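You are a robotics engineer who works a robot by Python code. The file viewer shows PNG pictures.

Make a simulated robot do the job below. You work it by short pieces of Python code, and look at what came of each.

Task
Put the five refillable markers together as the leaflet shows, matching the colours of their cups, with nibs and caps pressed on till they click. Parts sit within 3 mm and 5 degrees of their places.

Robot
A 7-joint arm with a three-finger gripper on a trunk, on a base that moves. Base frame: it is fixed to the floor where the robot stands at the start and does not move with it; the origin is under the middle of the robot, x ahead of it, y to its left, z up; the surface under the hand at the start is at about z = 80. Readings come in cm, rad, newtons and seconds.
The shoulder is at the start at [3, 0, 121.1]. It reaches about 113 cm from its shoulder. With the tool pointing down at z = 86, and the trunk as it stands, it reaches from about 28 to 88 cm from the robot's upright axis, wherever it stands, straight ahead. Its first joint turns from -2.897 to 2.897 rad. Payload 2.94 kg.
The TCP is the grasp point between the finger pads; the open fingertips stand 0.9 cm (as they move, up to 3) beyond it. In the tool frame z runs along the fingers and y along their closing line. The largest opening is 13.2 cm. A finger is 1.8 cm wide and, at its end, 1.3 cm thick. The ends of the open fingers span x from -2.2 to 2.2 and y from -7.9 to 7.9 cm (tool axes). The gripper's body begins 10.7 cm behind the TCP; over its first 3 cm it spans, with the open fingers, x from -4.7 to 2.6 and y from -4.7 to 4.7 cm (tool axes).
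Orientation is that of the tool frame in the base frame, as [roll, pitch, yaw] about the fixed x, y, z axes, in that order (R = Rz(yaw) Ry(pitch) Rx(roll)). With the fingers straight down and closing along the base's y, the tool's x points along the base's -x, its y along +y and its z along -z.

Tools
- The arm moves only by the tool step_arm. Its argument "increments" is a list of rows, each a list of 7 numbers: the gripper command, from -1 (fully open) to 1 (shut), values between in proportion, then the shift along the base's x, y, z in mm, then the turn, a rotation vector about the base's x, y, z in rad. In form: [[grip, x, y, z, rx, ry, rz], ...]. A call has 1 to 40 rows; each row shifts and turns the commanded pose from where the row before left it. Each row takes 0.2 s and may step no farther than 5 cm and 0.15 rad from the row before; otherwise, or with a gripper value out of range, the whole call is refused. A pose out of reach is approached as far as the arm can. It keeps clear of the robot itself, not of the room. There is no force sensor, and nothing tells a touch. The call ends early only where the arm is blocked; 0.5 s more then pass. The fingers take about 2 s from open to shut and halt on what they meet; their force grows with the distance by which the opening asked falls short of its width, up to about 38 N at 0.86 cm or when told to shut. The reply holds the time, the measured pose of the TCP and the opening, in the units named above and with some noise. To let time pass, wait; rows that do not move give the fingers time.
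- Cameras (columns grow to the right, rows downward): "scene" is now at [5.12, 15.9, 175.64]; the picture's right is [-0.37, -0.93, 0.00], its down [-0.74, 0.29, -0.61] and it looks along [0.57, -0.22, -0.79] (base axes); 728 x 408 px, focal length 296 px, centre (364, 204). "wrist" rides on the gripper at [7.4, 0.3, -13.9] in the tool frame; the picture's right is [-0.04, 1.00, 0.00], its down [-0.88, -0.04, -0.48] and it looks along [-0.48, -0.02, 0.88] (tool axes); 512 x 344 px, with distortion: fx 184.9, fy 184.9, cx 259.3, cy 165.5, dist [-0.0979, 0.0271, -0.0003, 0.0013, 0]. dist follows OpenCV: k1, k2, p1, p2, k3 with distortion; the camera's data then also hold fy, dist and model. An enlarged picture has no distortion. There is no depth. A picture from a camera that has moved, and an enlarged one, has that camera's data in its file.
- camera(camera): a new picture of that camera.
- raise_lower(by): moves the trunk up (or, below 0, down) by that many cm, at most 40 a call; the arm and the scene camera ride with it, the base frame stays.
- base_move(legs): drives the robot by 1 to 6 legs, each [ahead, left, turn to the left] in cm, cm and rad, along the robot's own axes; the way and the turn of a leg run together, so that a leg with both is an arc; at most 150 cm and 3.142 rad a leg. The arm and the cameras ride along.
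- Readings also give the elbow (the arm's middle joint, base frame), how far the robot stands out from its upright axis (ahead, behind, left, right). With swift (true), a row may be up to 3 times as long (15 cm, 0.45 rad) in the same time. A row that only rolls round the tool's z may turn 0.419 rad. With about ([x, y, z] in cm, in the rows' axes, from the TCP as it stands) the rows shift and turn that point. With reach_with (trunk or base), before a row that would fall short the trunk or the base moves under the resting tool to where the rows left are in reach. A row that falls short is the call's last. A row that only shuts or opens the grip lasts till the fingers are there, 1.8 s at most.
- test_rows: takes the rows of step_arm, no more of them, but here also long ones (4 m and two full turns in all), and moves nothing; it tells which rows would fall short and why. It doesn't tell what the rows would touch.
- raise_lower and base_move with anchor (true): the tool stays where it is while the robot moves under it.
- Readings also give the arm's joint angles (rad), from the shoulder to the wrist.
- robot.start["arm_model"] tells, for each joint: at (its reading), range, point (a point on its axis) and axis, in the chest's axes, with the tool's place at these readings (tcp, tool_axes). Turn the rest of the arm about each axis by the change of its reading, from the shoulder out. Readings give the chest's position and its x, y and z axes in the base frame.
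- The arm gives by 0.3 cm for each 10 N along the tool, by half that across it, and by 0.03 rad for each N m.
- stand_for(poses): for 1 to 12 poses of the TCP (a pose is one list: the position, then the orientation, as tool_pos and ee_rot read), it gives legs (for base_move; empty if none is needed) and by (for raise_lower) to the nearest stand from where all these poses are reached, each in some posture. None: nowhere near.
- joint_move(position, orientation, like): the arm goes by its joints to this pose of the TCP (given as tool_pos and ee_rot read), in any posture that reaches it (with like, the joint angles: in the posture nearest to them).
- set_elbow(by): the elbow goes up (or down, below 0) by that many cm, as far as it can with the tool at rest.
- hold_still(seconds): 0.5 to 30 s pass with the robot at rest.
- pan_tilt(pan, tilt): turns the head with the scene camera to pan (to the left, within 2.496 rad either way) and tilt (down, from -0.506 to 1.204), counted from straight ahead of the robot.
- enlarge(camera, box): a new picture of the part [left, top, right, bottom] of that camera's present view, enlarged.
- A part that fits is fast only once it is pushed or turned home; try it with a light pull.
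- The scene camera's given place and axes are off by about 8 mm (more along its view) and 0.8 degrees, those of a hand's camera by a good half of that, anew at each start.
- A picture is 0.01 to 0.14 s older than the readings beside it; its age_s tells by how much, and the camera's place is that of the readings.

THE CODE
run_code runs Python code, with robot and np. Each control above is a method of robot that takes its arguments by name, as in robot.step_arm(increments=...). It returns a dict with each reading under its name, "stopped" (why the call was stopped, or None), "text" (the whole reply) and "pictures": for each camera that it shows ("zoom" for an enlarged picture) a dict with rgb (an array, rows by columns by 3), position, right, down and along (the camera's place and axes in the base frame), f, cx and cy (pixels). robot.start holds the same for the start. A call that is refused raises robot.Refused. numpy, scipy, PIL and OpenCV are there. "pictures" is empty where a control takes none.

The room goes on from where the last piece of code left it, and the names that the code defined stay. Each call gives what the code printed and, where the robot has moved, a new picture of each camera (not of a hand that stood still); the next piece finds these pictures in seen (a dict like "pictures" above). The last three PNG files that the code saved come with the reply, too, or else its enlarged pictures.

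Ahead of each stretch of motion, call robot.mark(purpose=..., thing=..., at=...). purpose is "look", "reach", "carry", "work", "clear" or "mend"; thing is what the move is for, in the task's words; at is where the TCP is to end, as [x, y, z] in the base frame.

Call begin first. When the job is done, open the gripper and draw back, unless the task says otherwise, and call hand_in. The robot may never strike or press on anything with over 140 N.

Request:
begin()

```text
The code runs in /workdir/runs/start0.
time: 0.0
tool_pos: [43.16, -24.92, 112.99]
ee_rot: [3.141, -0.003, -3.141]
opening: 13.22
joint angles: [0.559, -0.005, 0.389, 1.864, 0.002, 0.892, -0.559]
elbow: [13.2, -6.54, 162.82]
trunk travel left (down, up): [-27.5, 26.5]
robot x, y, heading: [-0.28, -0.25, -0.002]
stands out: [49.7, 27.0, 27.3, 33.7]
chest position: [0.31, -0.06, 121.0]
chest axes: [[1.0, 0.0, -0.0031], [0.0, 1.0, 0.0007], [0.0031, -0.0007, 1.0]]
head pan, tilt: [-0.375, 0.909]
at 0 s; pictures: scene, wrist
```

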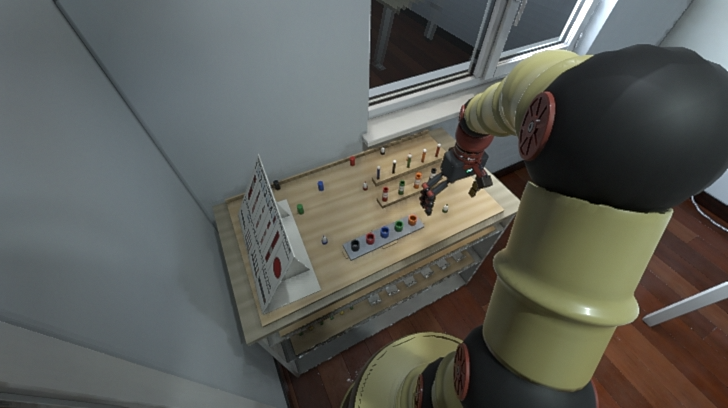

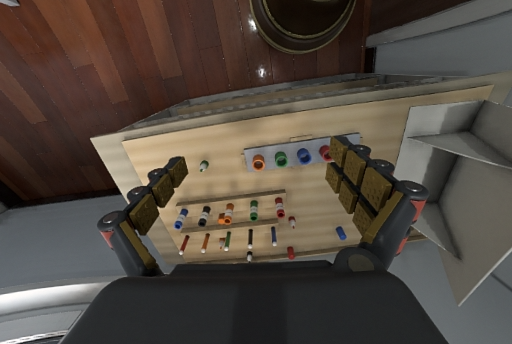

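```python
print(robot.start.keys())
print(robot.start['arm_model'])
for k,v in robot.start['pictures'].items():
    print(k,{a:b for a,b in v.items() if a!='rgb'})
r=robot.enlarge(camera='scene',box=[225,145,345,325])
print(r['text'])
r=robot.enlarge(camera='scene',box=[330,135,470,225])
r=robot.enlarge(camera='scene',box=[260,150,400,270])
```

```text
dict_keys(['stopped', 'text', 'time', 'tool_pos', 'ee_rot', 'opening', 'joint angles', 'elbow', 'trunk travel left (down, up)', 'robot x, y, heading', 'stands out', 'chest position', 'chest axes', 'head pan, tilt', 'pictures', 'arm_model'])
{'at': [0.55798, -0.00559, 0.38991, 1.86331, 0.0014, 0.89221, -0.55903], 'range': [[-2.86234, 2.86234], [-1.46608, 2.05949], [-0.45379, 1.65806], [0.03491, 2.56563], [-2.86234, 2.86234], [-2.00713, 2.00713], [-3.00197, 3.00197]], 'point': [[2.68, 0.07, -17.68], [2.62, 0.08, 0.12], [2.45, 0.16, 22.47], [12.77, -6.3, 41.68], [23.73, -13.14, 36.69], [42.35, -24.74, 19.17], [42.38, -24.74, 12.17]], 'axis': [[0.0031, -0.0007, -1.0], [0.5295, 0.8483, 0.0011], [0.5295, 0.8483, 0.0011], [0.5295, 0.8483, 0.0011], [0.6633, -0.4132, -0.624], [0.5303, 0.8478, 0.0021], [0.0052, -0.0007, -1.0]], 'slides': [False, False, False, False, False, False, False], 'tcp': [42.49, -24.76, -7.63], 'tool_axes': [[-1.0, -0.0001, -0.0052], [0.0, 1.0, -0.0007], [0.0052, -0.0007, -1.0]]}
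scene {'position': array([  5.12,  15.9 , 175.64]), 'right': array([-3.667e-01, -9.304e-01,  5.000e-04]), 'down': array([-0.7357,  0.2896, -0.6122]), 'along': array([ 0.5694, -0.2249, -0.7907]), 'f': 295.5, 'cx': 364.0, 'cy': 204.0, 'age_s': 0.046}
wrist {'position': array([ 35.93, -24.53, 127.03]), 'right': array([ 4.370e-02,  9.991e-01, -6.000e-04]), 'down': array([ 0.8796, -0.0381,  0.4742]), 'along': array([ 0.4737, -0.0213, -0.8804]), 'f': 184.9, 'cx': 259.3, 'cy': 165.5, 'fy': 184.9, 'dist': array([-0.0979,  0.0271, -0.0003,  0.0013,  0.    ]), 'model': 'radial', 'age_s': 0.034}
2.27 times; it has an f, cx and cy of its own
at 0 s; pictures: 002_zoom.png, 003_zoom.png, 004_zoom.png
```

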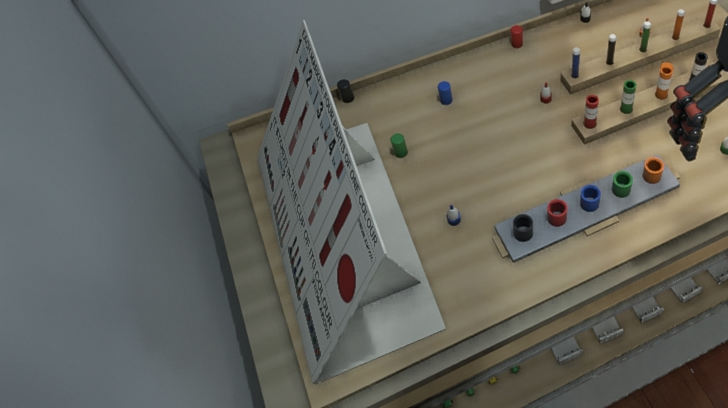

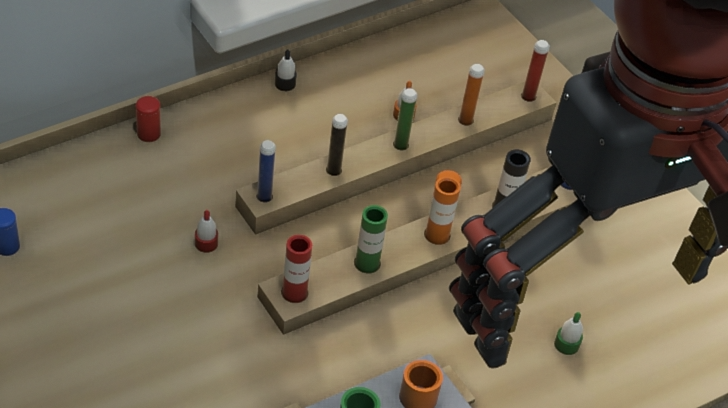

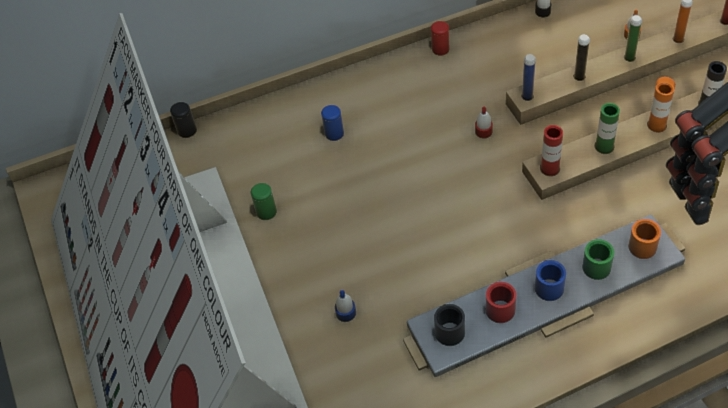

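```python
import cv2, os
from PIL import Image
def save(name,img):
    Image.fromarray(np.ascontiguousarray(img).astype(np.uint8)).save(name)
S=robot.start['pictures']['scene']
def ray(p,u,v):
    if 'dist' in p and p.get('dist') is not None:
        K=np.array([[p['f'],0,p['cx']],[0,p.get('fy',p['f']),p['cy']],[0,0,1]])
        x,y=cv2.undistortPointsIter(np.array([[[u,v]]],float),K,np.array(p['dist'],float),None,None,(cv2.TERM_CRITERIA_COUNT|cv2.TERM_CRITERIA_EPS,100,1e-9))[0,0]
    else:
        x=(u-p['cx'])/p['f'];y=(v-p['cy'])/p['f']
    d=np.array(p['along'])+x*np.array(p['right'])+y*np.array(p['down'])
    return d/np.linalg.norm(d)
def hit(p,u,v,z):
    d=ray(p,u,v);o=np.array(p['position']);return o+d*(z-o[2])/d[2]
def proj(p,X):
    X=np.atleast_2d(np.array(X,float))-np.array(p['position'])
    z=X@np.array(p['along']);x=X@np.array(p['right'])/z;y=X@np.array(p['down'])/z
    if p.get('dist') is not None:
        k1,k2,p1,p2,k3=p['dist'];r2=x*x+y*y;g=1+k1*r2+k2*r2*r2+k3*r2**3
        x,y=x*g+2*p1*x*y+p2*(r2+2*x*x),y*g+p1*(r2+2*y*y)+2*p2*x*y
    return np.stack([p['cx']+p['f']*x,p['cy']+p.get('fy',p['f'])*y],-1)
zs=[]
for box in ([225,148,345,216],[225,200,345,268],[225,252,345,320]):
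    z=robot.enlarge(camera='scene',box=box)['pictures']['zoom'];zs.append(z)
    print({a:b for a,b in z.items() if a!='rgb'},z['rgb'].shape)
```

```text
{'position': array([  5.12,  15.9 , 175.64]), 'right': array([-3.667e-01, -9.304e-01,  5.000e-04]), 'down': array([-0.7357,  0.2896, -0.6122]), 'along': array([ 0.5694, -0.2249, -0.7907]), 'f': 1773.2, 'cx': 838.0, 'cy': 336.0, 'age_s': 0.046} (408, 728, 3)
{'position': array([  5.12,  15.9 , 175.64]), 'right': array([-3.667e-01, -9.304e-01,  5.000e-04]), 'down': array([-0.7357,  0.2896, -0.6122]), 'along': array([ 0.5694, -0.2249, -0.7907]), 'f': 1773.2, 'cx': 838.0, 'cy': 24.0, 'age_s': 0.046} (408, 728, 3)
{'position': array([  5.12,  15.9 , 175.64]), 'right': array([-3.667e-01, -9.304e-01,  5.000e-04]), 'down': array([-0.7357,  0.2896, -0.6122]), 'along': array([ 0.5694, -0.2249, -0.7907]), 'f': 1773.2, 'cx': 838.0, 'cy': -288.0, 'age_s': 0.046} (408, 728, 3)
at 0 s; pictures: 005_zoom.png, 006_zoom.png, 007_zoom.png
```

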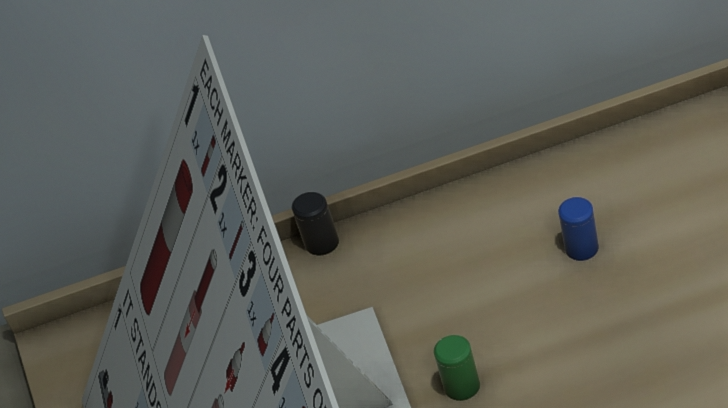

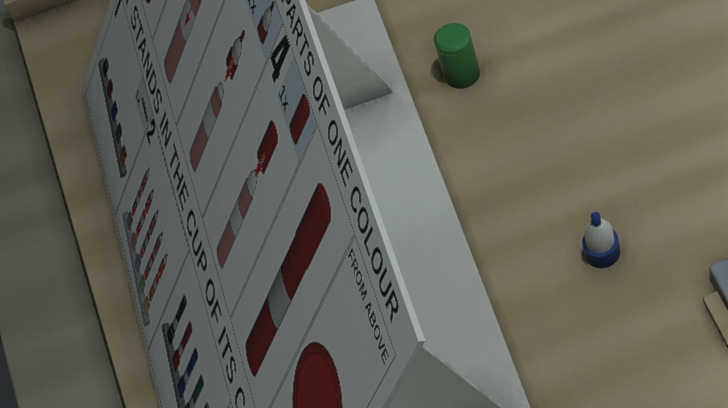

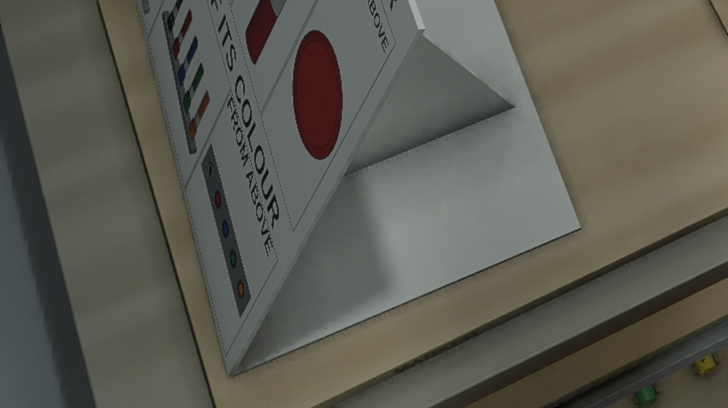

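```python
def mosaic(zs,x0,y0,W,H,p):
    # 6x canvas in scene pixel coordinates
    C=np.zeros((H*6,W*6,3),np.uint8)
    for z in zs:
        ox=(p['cx']*6-z['cx'])-x0*6; oy=(p['cy']*6-z['cy'])-y0*6
        M=np.array([[1,0,ox],[0,1,oy]],float)
        w=cv2.warpAffine(z['rgb'],M,(W*6,H*6))
        m=cv2.warpAffine(np.ones(z['rgb'].shape[:2],np.float32),M,(W*6,H*6))>0.99
        C[m]=w[m]
    return C
C=mosaic(zs,224,148,122,172,S)
# corners of the leaflet in the canvas
src=np.float32([[204,36],[419,342+312],[228,374+624],[84,92+312]])
dst=np.float32([[20,20],[1380,20],[1380,920],[20,920]])
H=cv2.getPerspectiveTransform(src,dst)
L=cv2.warpPerspective(C,H,(1400,940),flags=cv2.INTER_CUBIC)
save('leaf.png',np.clip(L*1.8,0,255))
```

```text
at 0 s; pictures: leaf.png
```

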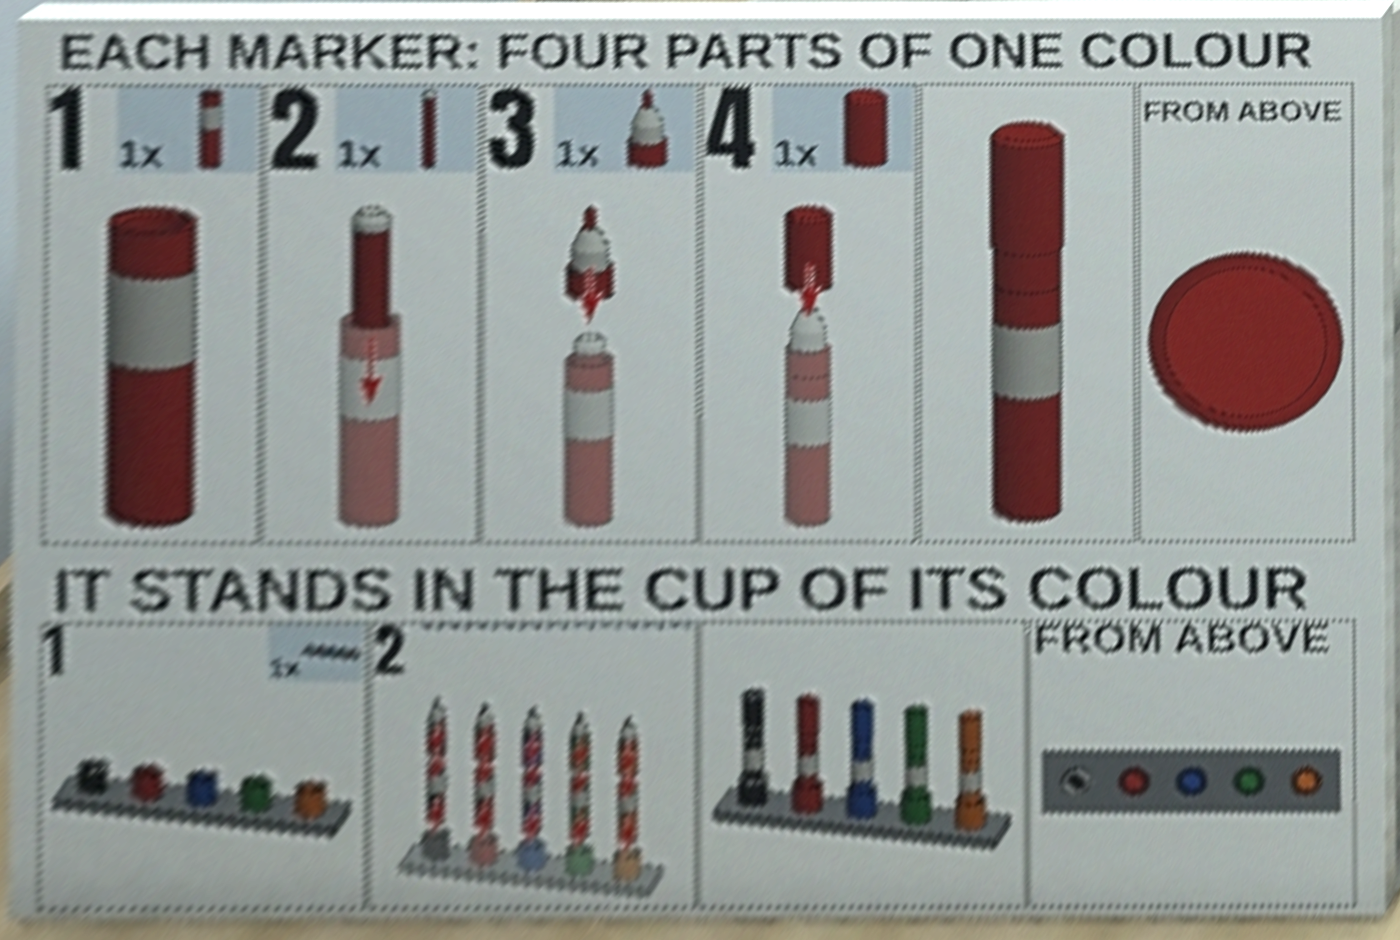

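```python
def zoom(cam,box):
    return robot.enlarge(camera=cam,box=box)['pictures']['zoom']
W0=robot.start['pictures']['wrist']
zw1=zoom('wrist',[165,185,310,275])
zw2=zoom('wrist',[180,120,365,200])
zw3=zoom('wrist',[240,190,385,280])
for z in (zw1,zw2,zw3): print({a:b for a,b in z.items() if a!='rgb'},z['rgb'].shape)
```

```text
{'position': array([ 35.93, -24.53, 127.03]), 'right': array([ 4.370e-02,  9.991e-01, -6.000e-04]), 'down': array([ 0.8796, -0.0381,  0.4742]), 'along': array([ 0.4737, -0.0213, -0.8804]), 'f': 619.8, 'cx': 335.3, 'cy': -54.4, 'age_s': 0.034} (346, 512, 3)
{'position': array([ 35.93, -24.53, 127.03]), 'right': array([ 4.370e-02,  9.991e-01, -6.000e-04]), 'down': array([ 0.8796, -0.0381,  0.4742]), 'along': array([ 0.4737, -0.0213, -0.8804]), 'f': 496.8, 'cx': 218.3, 'cy': 188.1, 'age_s': 0.034} (346, 512, 3)
{'position': array([ 35.93, -24.53, 127.03]), 'right': array([ 4.370e-02,  9.991e-01, -6.000e-04]), 'down': array([ 0.8796, -0.0381,  0.4742]), 'along': array([ 0.4737, -0.0213, -0.8804]), 'f': 611.8, 'cx': 66.6, 'cy': -71.3, 'age_s': 0.034} (346, 512, 3)
at 0 s; pictures: 008_zoom.png, 009_zoom.png, 010_zoom.png
```

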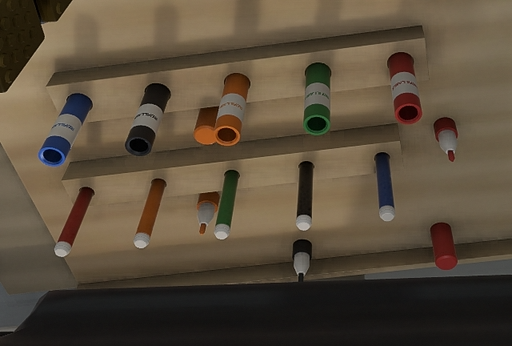

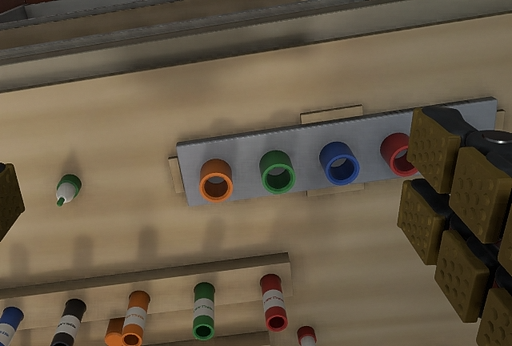

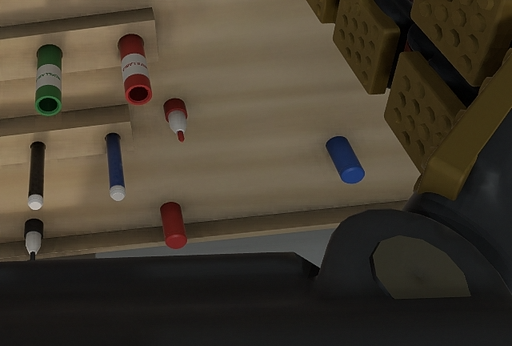

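```python
za=zoom('scene',[340,140,461,208])
zb=zoom('scene',[335,200,456,268])
zc=zoom('scene',[260,150,381,218])
for z in (za,zb,zc): print({a:b for a,b in z.items() if a!='rgb'},z['rgb'].shape)
```

```text
{'position': array([  5.12,  15.9 , 175.64]), 'right': array([-3.667e-01, -9.304e-01,  5.000e-04]), 'down': array([-0.7357,  0.2896, -0.6122]), 'along': array([ 0.5694, -0.2249, -0.7907]), 'f': 1773.2, 'cx': 145.0, 'cy': 384.0, 'age_s': 0.046} (408, 728, 3)
{'position': array([  5.12,  15.9 , 175.64]), 'right': array([-3.667e-01, -9.304e-01,  5.000e-04]), 'down': array([-0.7357,  0.2896, -0.6122]), 'along': array([ 0.5694, -0.2249, -0.7907]), 'f': 1773.2, 'cx': 175.0, 'cy': 24.0, 'age_s': 0.046} (408, 728, 3)
{'position': array([  5.12,  15.9 , 175.64]), 'right': array([-3.667e-01, -9.304e-01,  5.000e-04]), 'down': array([-0.7357,  0.2896, -0.6122]), 'along': array([ 0.5694, -0.2249, -0.7907]), 'f': 1773.2, 'cx': 625.0, 'cy': 324.0, 'age_s': 0.046} (408, 728, 3)
at 0 s; pictures: 011_zoom.png, 012_zoom.png, 013_zoom.png
```

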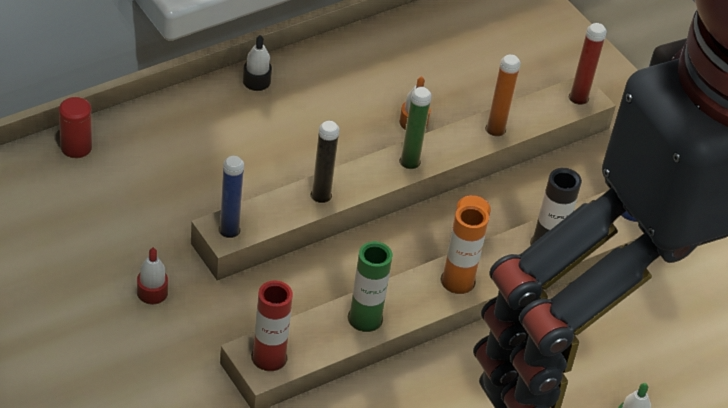

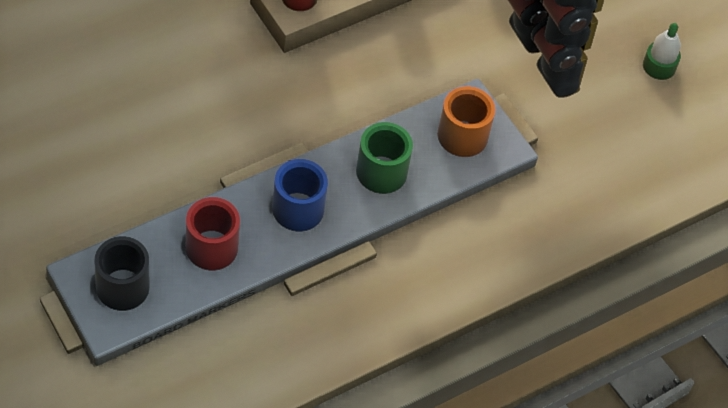

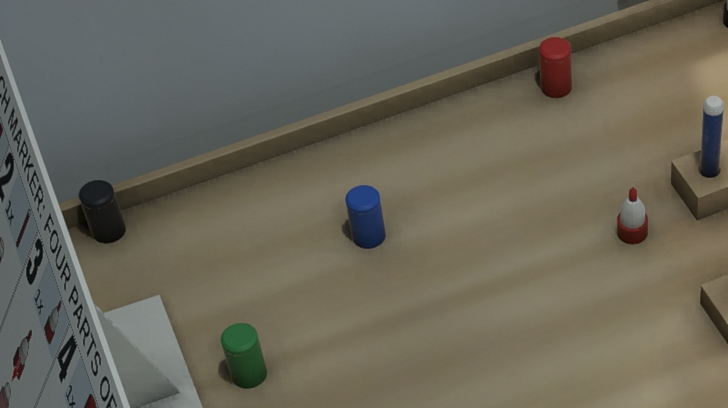

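```python
def tri(obs):
    A=np.zeros((3,3));b=np.zeros(3)
    for p,u,v in obs:
        d=ray(p,u,v);o=np.array(p['position']);M=np.eye(3)-np.outer(d,d);A+=M;b+=M@o
    X=np.linalg.solve(A,b)
    res=[np.linalg.norm(np.cross(X-np.array(p['position']),ray(p,u,v))) for p,u,v in obs]
    return X,res
np.set_printoptions(precision=2,suppress=True,linewidth=160)
F={'b_red':[(za,275,293),(zw1,408,113)],'b_green':[(za,375,254),(zw1,317,124)],'b_orange':[(za,471,216),(zw1,227,135)],'b_black':[(za,564,179),(zw1,138,145)],
'r_blue':[(za,234,162),(zw1,387,216)],'r_black':[(za,329,128),(zw1,304,226)],'r_green':[(za,421,93),(zw1,222,234)],'r_orange':[(za,511,61),(zw1,141,243)],'r_red':[(za,597,30),(zw1,62,251)],
'n_red_tip':[(za,153,250),(zw1,451,159)],'n_orange_tip':[(za,420,79),(zw1,202,231)],'n_green_tip':[(zb,673,26),(zw2,59,204)],'n_black_tip':[(za,260,38),(zw1,301,281)],
'c_red':[(za,75,107),(zw1,446,262)],'c_blue':[(zc,363,196),(zw3,352,174)],'c_orange':[(za,474,207),(zw1,205,135)],
'cup_or':[(zb,468,106),(zw2,216,187)],'cup_gr':[(zb,386,142),(zw2,278,179)],'cup_bl':[(zb,301,179),(zw2,342,170)],
'rackb_corner':[(za,221,347),(zw1,427,60)],'plate_c1':[(zb,536,155),(zw2,177,145)]}
for k,o in F.items():
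    X,res=tri(o);print(k,X,np.array(res))
print('z=80 hits')
for k,(p,u,v) in {'n_blue':(zs[1],602,254),'c_green':(zc,248,374),'c_black':(zc,108,229),'c_blue':(zc,369,235),'c_red':(zc,556,85),'n_red':(zc,632,232),'n_green':(zb,661,67),'n_black':(za,258,79)}.items():
    print(k,hit(p,u,v,80))
```

```text
b_red [ 72.82 -19.98  87.71] [0.41 0.41]
b_green [ 73.46 -27.59  87.89] [0.5 0.5]
b_orange [ 74.03 -35.14  88.16] [0.58 0.58]
b_black [ 74.27 -42.46  88.76] [0.62 0.62]
r_blue [ 83.66 -21.78  89.11] [0.51 0.51]
r_black [ 83.96 -29.16  89.57] [0.62 0.62]
r_green [ 84.33 -36.5   89.95] [0.59 0.59]
r_orange [ 83.91 -43.36  90.99] [0.62 0.62]
r_red [ 83.29 -49.76  92.15] [0.57 0.57]
n_red_tip [ 82.54 -15.29  83.84] [0.45 0.45]
n_orange_tip [ 90.08 -40.03  85.2 ] [0.61 0.61]
n_green_tip [ 62.52 -43.54  78.97] [0.45 0.45]
n_black_tip [ 98.61 -30.67  85.21] [0.56 0.56]
c_red [ 97.68 -15.14  84.15] [0.47 0.47]
c_blue [88.84  2.46 83.6 ] [0.23 0.23]
c_orange [ 78.22 -38.36  83.79] [0.66 0.66]
cup_or [ 59.69 -25.87  82.05] [0.27 0.27]
cup_gr [ 58.85 -19.58  82.45] [0.25 0.25]
cup_bl [ 57.98 -13.31  82.86] [0.19 0.19]
rackb_corner [ 74.87 -17.4   79.61] [0.4 0.4]
plate_c1 [ 56.66 -29.92  78.14] [0.15 0.15]
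z=80 hits
n_blue [62.58  8.92 80.  ]
c_green [79.28 13.66 80.  ]
c_black [95.42 19.79 80.  ]
c_blue [88.08  2.67 80.  ]
c_red [ 97.33 -14.85  80.  ]
n_red [ 81.5 -14.8  80. ]
n_green [ 58.68 -40.25  80.  ]
n_black [ 98.98 -30.71  80.  ]
at 0 s; pictures: none, as the robot has not moved
```

```python
z1=zoom('scene',[230,180,530,400])
z2=zoom('scene',[400,135,521,225])
z3=zoom('wrist',[80,0,512,290])
for z in (z1,z2,z3): print({a:b for a,b in z.items() if a!='rgb'},z['rgb'].shape)
```

```text
{'position': array([  5.12,  15.9 , 175.64]), 'right': array([-0.37, -0.93,  0.  ]), 'down': array([-0.74,  0.29, -0.61]), 'along': array([ 0.57, -0.22, -0.79]), 'f': 548.1, 'cx': 334.3, 'cy': 44.5, 'age_s': 0.046} (408, 728, 3)
{'position': array([  5.12,  15.9 , 175.64]), 'right': array([-0.37, -0.93,  0.  ]), 'down': array([-0.74,  0.29, -0.61]), 'along': array([ 0.57, -0.22, -0.79]), 'f': 1339.7, 'cx': -73.5, 'cy': 312.8, 'age_s': 0.046} (408, 728, 3)
{'position': array([ 35.93, -24.53, 127.03]), 'right': array([ 0.04,  1.  , -0.  ]), 'down': array([ 0.88, -0.04,  0.47]), 'along': array([ 0.47, -0.02, -0.88]), 'f': 200.6, 'cx': 214.5, 'cy': 196.7, 'age_s': 0.034} (346, 512, 3)
at 0 s; pictures: 014_zoom.png, 015_zoom.png, 016_zoom.png
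```

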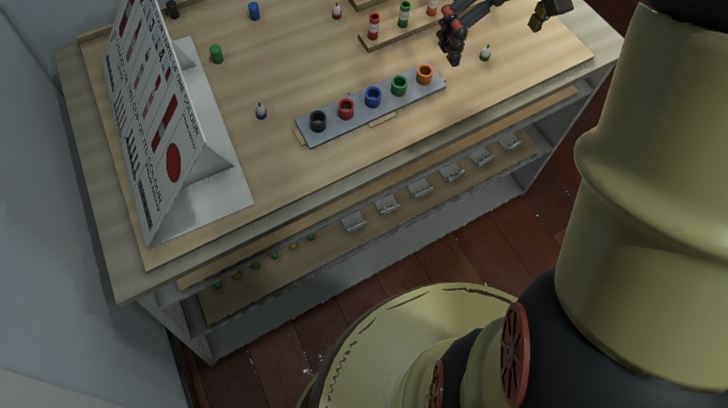

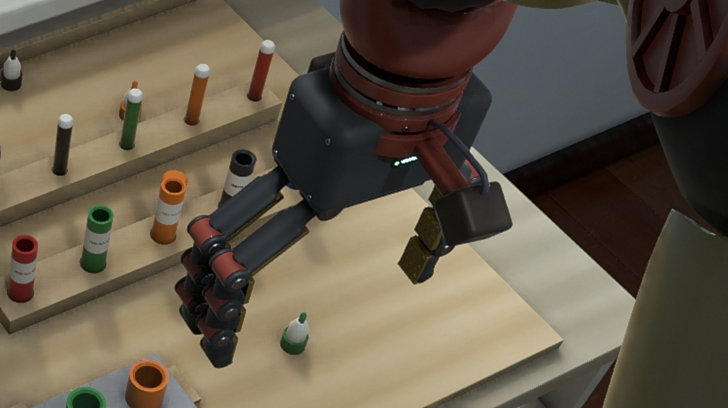

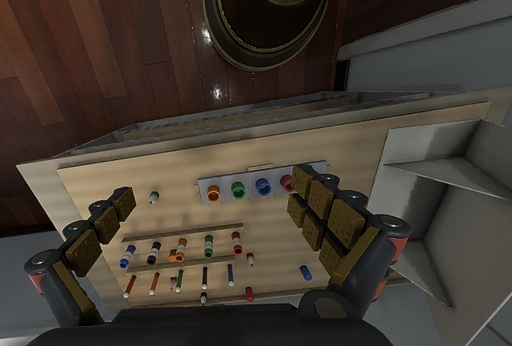

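```python
print('board corner R',tri([(z2,562,343),(z3,57,170)]))
print('board corner L',tri([(z1,146,270),(z3,491,100)]))
print('top corner R',hit(z3,17,165,79),'top corner L',hit(z1,117,303,79))
print('top edge',hit(z1,400,182,79),hit(z1,600,70,79), hit(z2,450,408,79),hit(z2,620,347,79))
print('foot L',hit(z1,212,365,0),'foot R',hit(z1,524,193,0), hit(z3,346,91,0),hit(z3,137,121,0))
print('base front',hit(z3,262,71,5),hit(z3,262,71,30))
print('leaflet top corners',hit(zs[0],204,36,110),hit(zs[1],419,342,110), 'foot',hit(z1,253,204,80),hit(z1,190,37,80),hit(z1,147,247,80))
print('back lip',hit(zc,300,150,82),hit(zc,700,5,82))
print('sill',hit(za,165,40,90),hit(za,165,40,80),hit(za,165,40,100))
P=[[99,-30.7,84,np.pi,0,np.pi],[95.4,19.8,84,np.pi,0,np.pi],[86,-52,88,np.pi,0,np.pi],[86,-52,102,np.pi,0,np.pi],[56,-1,105,np.pi,0,np.pi],[58.7,-40,83,np.pi,0,np.pi],[99,-30.7,100,np.pi,0,np.pi]]
r=robot.stand_for(poses=P);print(r['text'])
```

```text
board corner R (array([ 54.59, -70.62,  71.47]), [np.float64(0.8388002432105407), np.float64(0.8388002432105165)])
board corner L (array([41.15, 35.64, 78.71]), [np.float64(0.4623978585512506), np.float64(0.46239785855124976)])
top corner R [ 50.6  -74.78  79.  ] top corner L [38.04 41.01 79.  ]
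top edge [ 40.01 -11.1   79.  ] [ 47.3  -62.27  79.  ] [ 48.44 -49.9   79.  ] [ 48.38 -67.92  79.  ]
foot L [38.91 39.15  0.  ] foot R [ 49.78 -70.13   0.  ] [40.3  48.92  0.  ] [ 50.91 -71.66   0.  ]
base front [28.97  0.25  5.  ] [30.4  -4.83 30.  ]
leaflet top corners [ 83.91  21.51 110.  ] [ 43.32  19.32 110.  ] foot [45.56 15.64 80.  ] [87.75 17.87 80.  ] [44.89 34.71 80.  ]
back lip [95.95  5.29 82.  ] [ 99.54 -27.63  82.  ]
sill [ 95.36 -21.26  90.  ] [105.89 -25.6   80.  ] [ 84.82 -16.92 100.  ]
legs: None
by: None
at 0 s; pictures: scene, wrist
```

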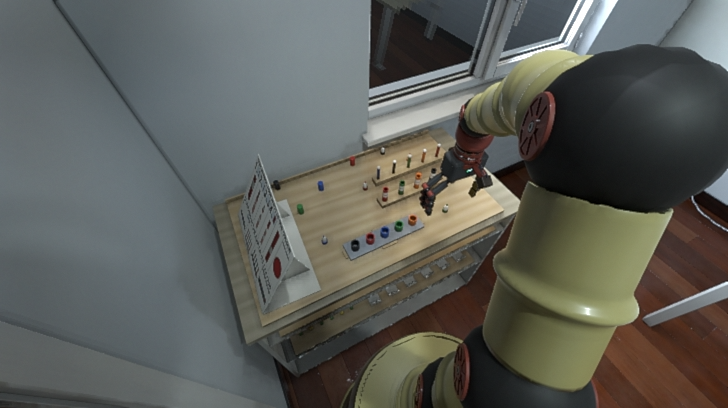

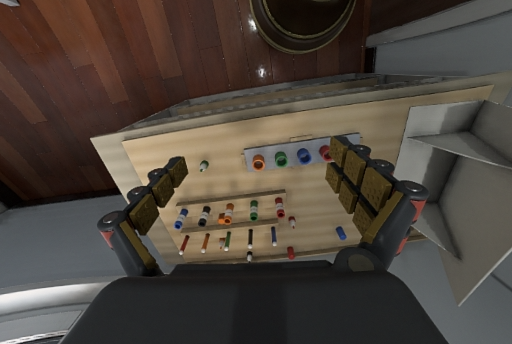

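```python
zf1=zoom('wrist',[318,128,418,196])
zf2=zoom('wrist',[110,145,210,213])
zf3=zoom('wrist',[310,125,440,260])
def up(z,k=2): return cv2.resize(z['rgb'],None,fx=k,fy=k,interpolation=cv2.INTER_CUBIC)
def gam(im,g=0.6): return (255*(im/255.)**g)
save('f1.png',gam(up(zf1)));save('f2.png',gam(up(zf2)));save('f3.png',gam(up(zf3)))
for z in (zf1,zf2,zf3): print({a:b for a,b in z.items() if a!='rgb'},z['rgb'].shape)
```

```text
{'position': array([ 35.93, -24.53, 127.03]), 'right': array([ 0.04,  1.  , -0.  ]), 'down': array([ 0.88, -0.04,  0.47]), 'along': array([ 0.47, -0.02, -0.88]), 'f': 861.2, 'cx': -275.9, 'cy': 189.8, 'age_s': 0.034} (346, 512, 3)
{'position': array([ 35.93, -24.53, 127.03]), 'right': array([ 0.04,  1.  , -0.  ]), 'down': array([ 0.88, -0.04,  0.47]), 'along': array([ 0.47, -0.02, -0.88]), 'f': 859.8, 'cx': 743.1, 'cy': 105.3, 'age_s': 0.034} (346, 512, 3)
{'position': array([ 35.93, -24.53, 127.03]), 'right': array([ 0.04,  1.  , -0.  ]), 'down': array([ 0.88, -0.04,  0.47]), 'along': array([ 0.47, -0.02, -0.88]), 'f': 435.8, 'cx': -35.8, 'cy': 102.7, 'age_s': 0.034} (346, 512, 3)
at 0 s; pictures: f1.png, f2.png, f3.png
```

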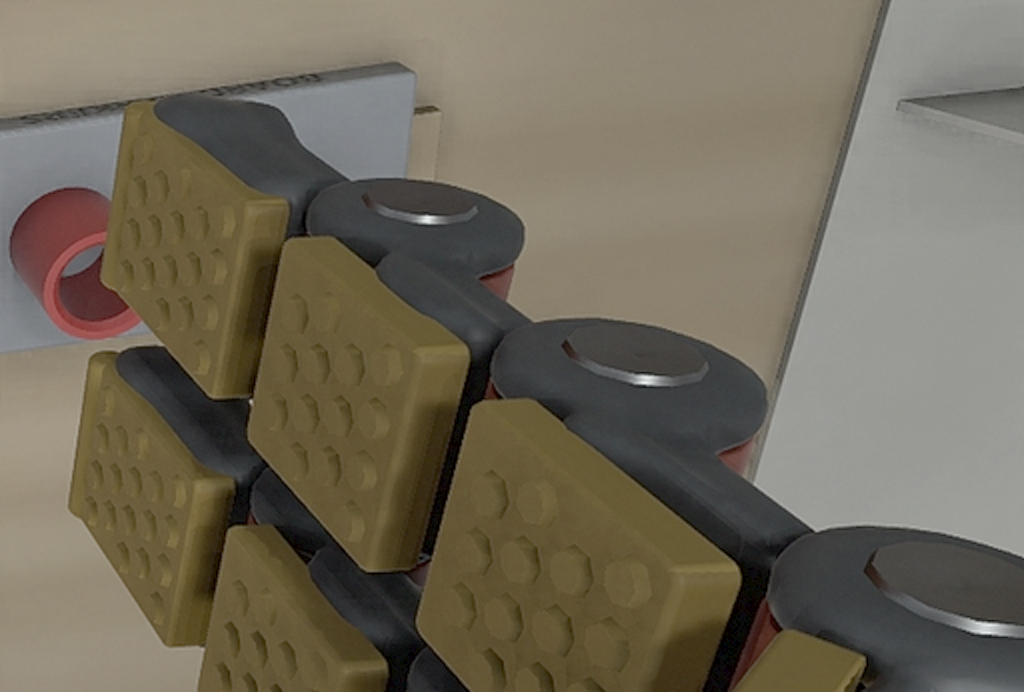

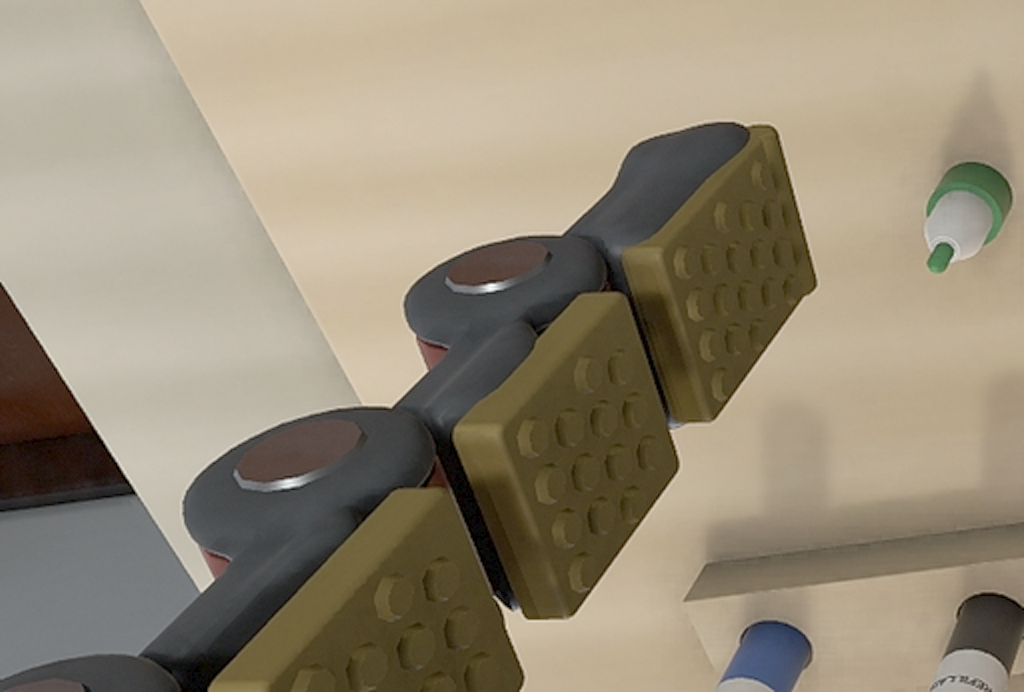

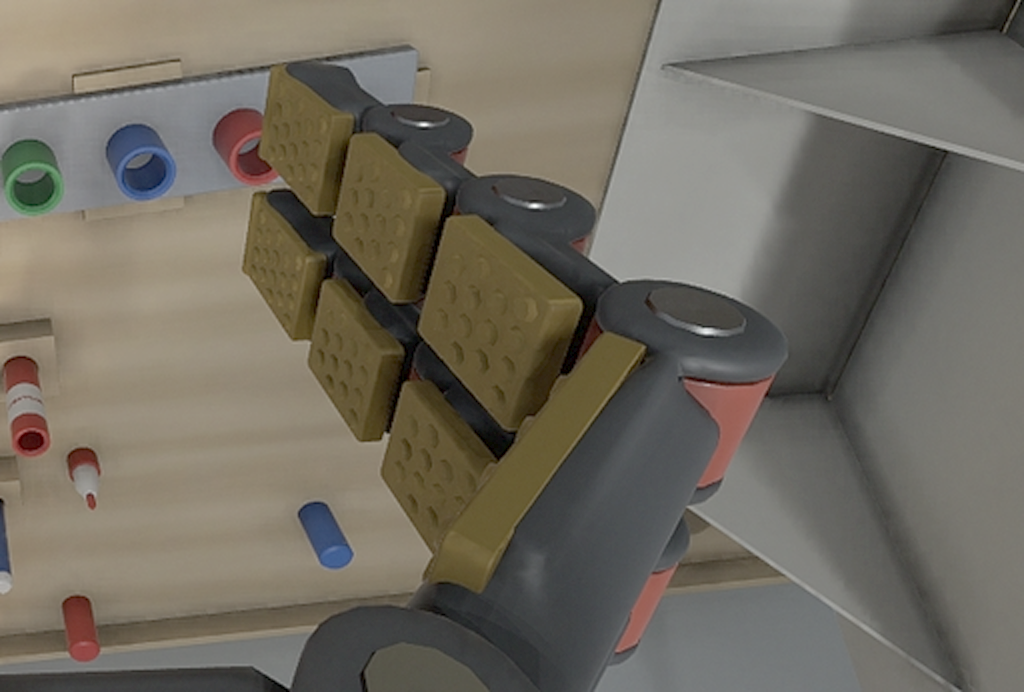

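```python
from scipy.spatial.transform import Rotation as Rot
from scipy.optimize import least_squares
np.set_printoptions(precision=3,suppress=True,linewidth=160)
def Rof(e): return Rot.from_euler('xyz',e).as_matrix()
R0=Rof(robot.start['ee_rot']);p0=np.array(robot.start['tool_pos'])
print(robot.start['ee_rot'],robot.start['tool_pos'])
camT=R0.T@(W0['position']-p0);camR=R0.T@np.stack([W0['right'],W0['down'],W0['along']],1)
print(camT,'\n',camR.T)
def toolcam(z,T=None,Rm=None):
    T=camT if T is None else T;Rm=camR if Rm is None else Rm
    q=dict(z);q['position']=T;q['right'],q['down'],q['along']=Rm.T;return q
def hity(p,u,v,y):
    d=ray(p,u,v);o=np.array(p['position']);return o+d*(y-o[1])/d[1]
h=lambda a:(a+0.5)/2-0.5
for nm,z,y,pts in [('f1 tip',zf1,6.61,[(127,104),(101,283),(212,397),(249,205)]),('f1 mid',zf1,6.61,[(286,240),(247,432),(371,572),(418,350)]),('f1 prox',zf1,6.61,[(473,404),(415,628),(674,570)]),
   ('f2 tip',zf1,6.61,[(91,354),(69,507),(167,645),(196,482)]),
   ('th tip',zf2,-6.61,[(777,127),(817,288),(710,421),(663,250)]),('th mid',zf2,-6.61,[(625,294),(680,467),(569,618),(500,428)])]:
    print(nm,[hity(toolcam(z),h(u),h(v),y) for u,v in pts])
```

```text
[3.141, -0.003, -3.141] [43.16, -24.92, 112.99]
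[  7.272   0.403 -14.018] 
 [[-0.044  0.999  0.001]
 [-0.878 -0.038 -0.477]
 [-0.476 -0.022  0.879]]
f1 tip [array([1.467, 6.61 , 1.699]), array([-0.411,  6.61 ,  1.677]), array([-0.181,  6.61 , -1.098]), array([ 1.599,  6.61 , -1.103])]
f1 mid [array([ 1.6  ,  6.61 , -1.804]), array([-0.114,  6.61 , -1.808]), array([-0.025,  6.61 , -3.932]), array([ 1.695,  6.61 , -3.827])]
f1 prox [array([ 1.68 ,  6.61 , -4.536]), array([-0.039,  6.61 , -4.572]), array([ 1.788,  6.61 , -6.516])]
f2 tip [array([-1.208,  6.61 ,  1.659]), array([-3.052,  6.61 ,  1.631]), array([-2.788,  6.61 , -1.144]), array([-1.036,  6.61 , -1.102])]
th tip [array([ 0.542, -6.61 ,  0.603]), array([-1.192, -6.61 ,  0.541]), array([-0.995, -6.61 , -1.985]), array([ 0.631, -6.61 , -1.886])]
th mid [array([ 0.635, -6.61 , -2.583]), array([-1.008, -6.61 , -2.613]), array([-0.935, -6.61 , -4.505]), array([ 0.709, -6.61 , -4.458])]
at 0 s; pictures: none, as the robot has not moved
```

```python
ze=zoom('wrist',[170,0,370,140])
save('e.png',gam(up(ze)))
print({a:b for a,b in ze.items() if a!='rgb'})
```

```text
{'position': array([ 35.93, -24.53, 127.03]), 'right': array([ 0.044,  0.999, -0.001]), 'down': array([ 0.88 , -0.038,  0.474]), 'along': array([ 0.474, -0.021, -0.88 ]), 'f': 413.7, 'cx': 230.5, 'cy': 402.5, 'age_s': 0.034}
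at 0 s; pictures: e.png
```

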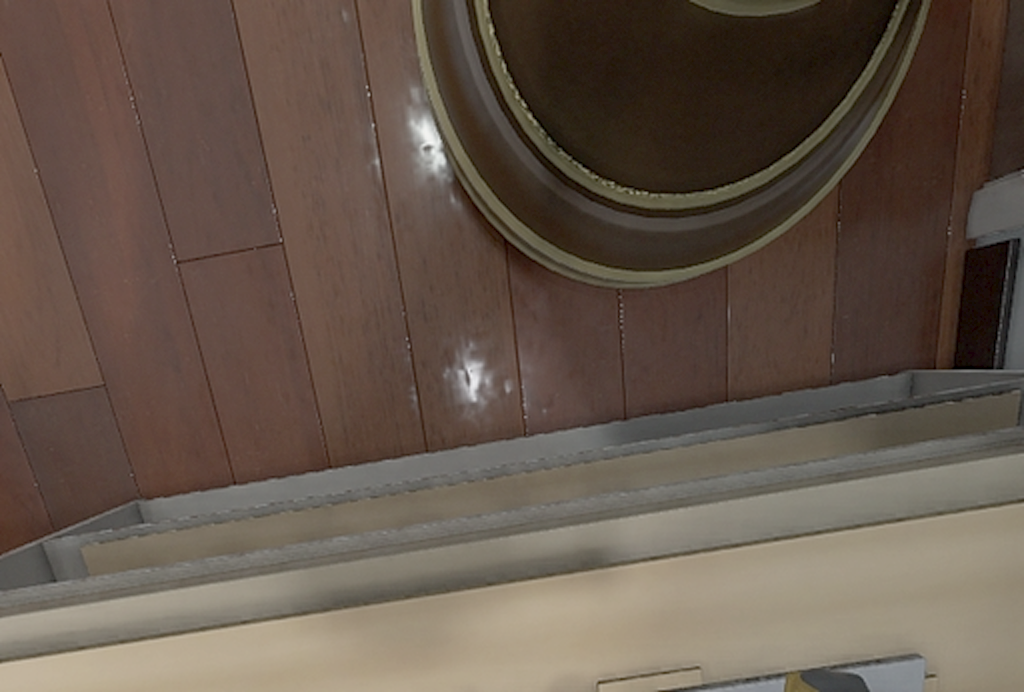

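```python
th=0.096
def uv(X): return np.array([X[0]*np.cos(th)+X[1]*np.sin(th),-X[0]*np.sin(th)+X[1]*np.cos(th),X[2]])
for nm,pts,z in [('foot',[(140,498),(525,435),(910,370)],3),('top',[(0,617),(512,535),(1023,452)],79),('board',[(0,662),(512,582),(1023,503)],80),('base',[(640,287),(500,235),(840,180)],5)]:
    for u,v in pts:
        X=hit(ze,h(u),h(v),z);print(nm,X,uv(X),np.hypot(X[0],X[1]))
```

```text
foot [ 51.172 -70.948   3.   ] [ 44.136 -75.526   3.   ] 87.47681899278047
foot [ 45.371 -16.308   3.   ] [ 43.599 -20.582   3.   ] 48.21272918636118
foot [39.706 34.76   3.   ] [42.855 30.794  3.   ] 52.77147231607192
top [ 48.03  -52.231  79.   ] [ 42.803 -56.595  79.   ] 70.95796658676161
top [ 44.688 -22.112  79.   ] [ 42.362 -26.293  79.   ] 49.85883995166772
top [41.585  5.306 79.   ] [41.902  1.295 79.   ] 41.9218905681054
board [ 50.434 -52.483  80.   ] [ 45.171 -57.076  80.   ] 72.78760073527363
board [ 47.064 -22.2    80.   ] [ 44.72  -26.609  80.   ] 52.03719910537712
board [44.039  5.39  80.   ] [44.353  1.144 80.   ] 44.367975724586394
base [28.875 -1.929  5.   ] [28.557 -4.688  5.   ] 28.93963997995802
base [ 22.714 -19.329   5.   ] [ 20.757 -21.417   5.   ] 29.825349558865067
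base [19.064 21.218  5.   ] [21.01  19.293  5.   ] 28.52387463445863
at 0 s; pictures: none, as the robot has not moved
```

```python
LOG=[]
def info(r):
    print({k:r[k] for k in ('time','tool_pos','ee_rot','opening','joint angles','robot x, y, heading','chest position','stopped') if k in r})
robot.mark(purpose='reach',thing='marker barrels',at=[58.5,-39.5,113])
r=robot.base_move(legs=[[12.8,-19.4,0.1]])
print(r['text']);LOG.append(r)
print(r['pictures'].keys())
```

```text
time: 1.8
tool_pos: [58.85, -38.96, 113.25]
ee_rot: [-3.139, 0.002, -3.042]
opening: 13.22
joint angles: [0.555, -0.01, 0.389, 1.868, 0.0, 0.894, -0.557]
elbow: [27.39, -23.8, 162.75]
trunk travel left (down, up): [-27.5, 26.5]
robot x, y, heading: [13.57, -18.87, 0.099]
stands out: [49.5, 29.6, 27.6, 33.3]
chest position: [13.81, -18.75, 121.09]
chest axes: [[0.9951, 0.0991, -0.0019], [-0.0991, 0.9951, -0.001], [0.0018, 0.0012, 1.0]]
head pan, tilt: [-0.375, 0.909]
dict_keys([])
at 2 s; pictures: scene, wrist
```

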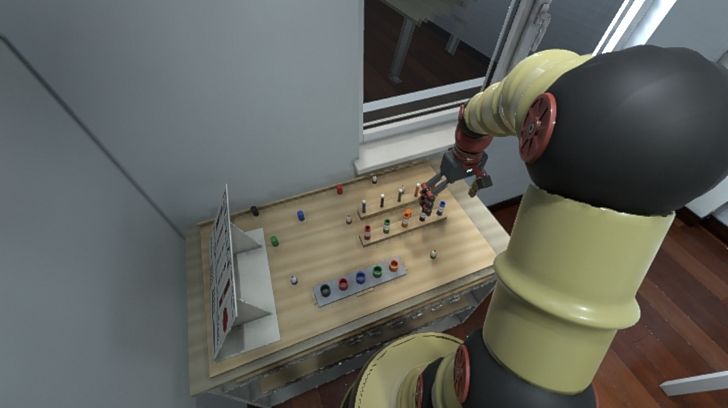

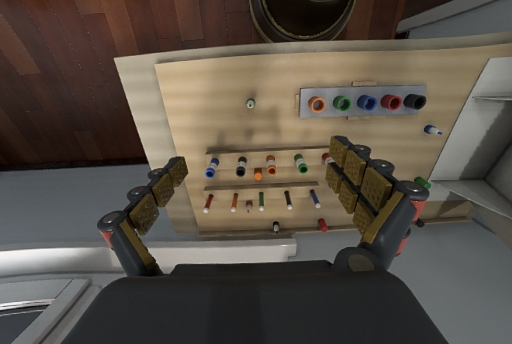

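```python
S1=seen['scene'];W1=seen['wrist']
print({a:b for a,b in W1.items() if a!='rgb'});print({a:b for a,b in S1.items() if a!='rgb'})
r=robot.enlarge(camera='scene',box=[335,165,456,233]);s1a=r['pictures']['zoom'];print(r.keys(),r['text'])
s1b=zoom('scene',[300,242,440,310]);s1c=zoom('scene',[210,178,331,255]);s1d=zoom('scene',[205,270,326,365])
save('a.png',up(s1a));save('b.png',up(s1b));save('c.png',up(s1c))
```

```text
{'position': array([ 51.67, -39.17, 127.23]), 'right': array([-0.056,  0.999, -0.001]), 'down': array([0.878, 0.049, 0.476]), 'along': array([ 0.475,  0.026, -0.879]), 'f': 184.9, 'cx': 259.3, 'cy': 165.5, 'fy': 184.9, 'dist': array([-0.098,  0.027, -0.   ,  0.001,  0.   ]), 'model': 'radial', 'age_s': 0.042}
{'position': array([ 16.97,  -2.19, 175.62]), 'right': array([-0.273, -0.962,  0.002]), 'down': array([-0.76 ,  0.214, -0.614]), 'along': array([ 0.59 , -0.169, -0.79 ]), 'f': 295.5, 'cx': 364.0, 'cy': 204.0, 'age_s': 0.021}
dict_keys(['stopped', 'text', '6.00 times; it has an f, cx and cy of its own', 'pictures']) 6.00 times; it has an f, cx and cy of its own
at 2 s; pictures: a.png, b.png, c.png
```

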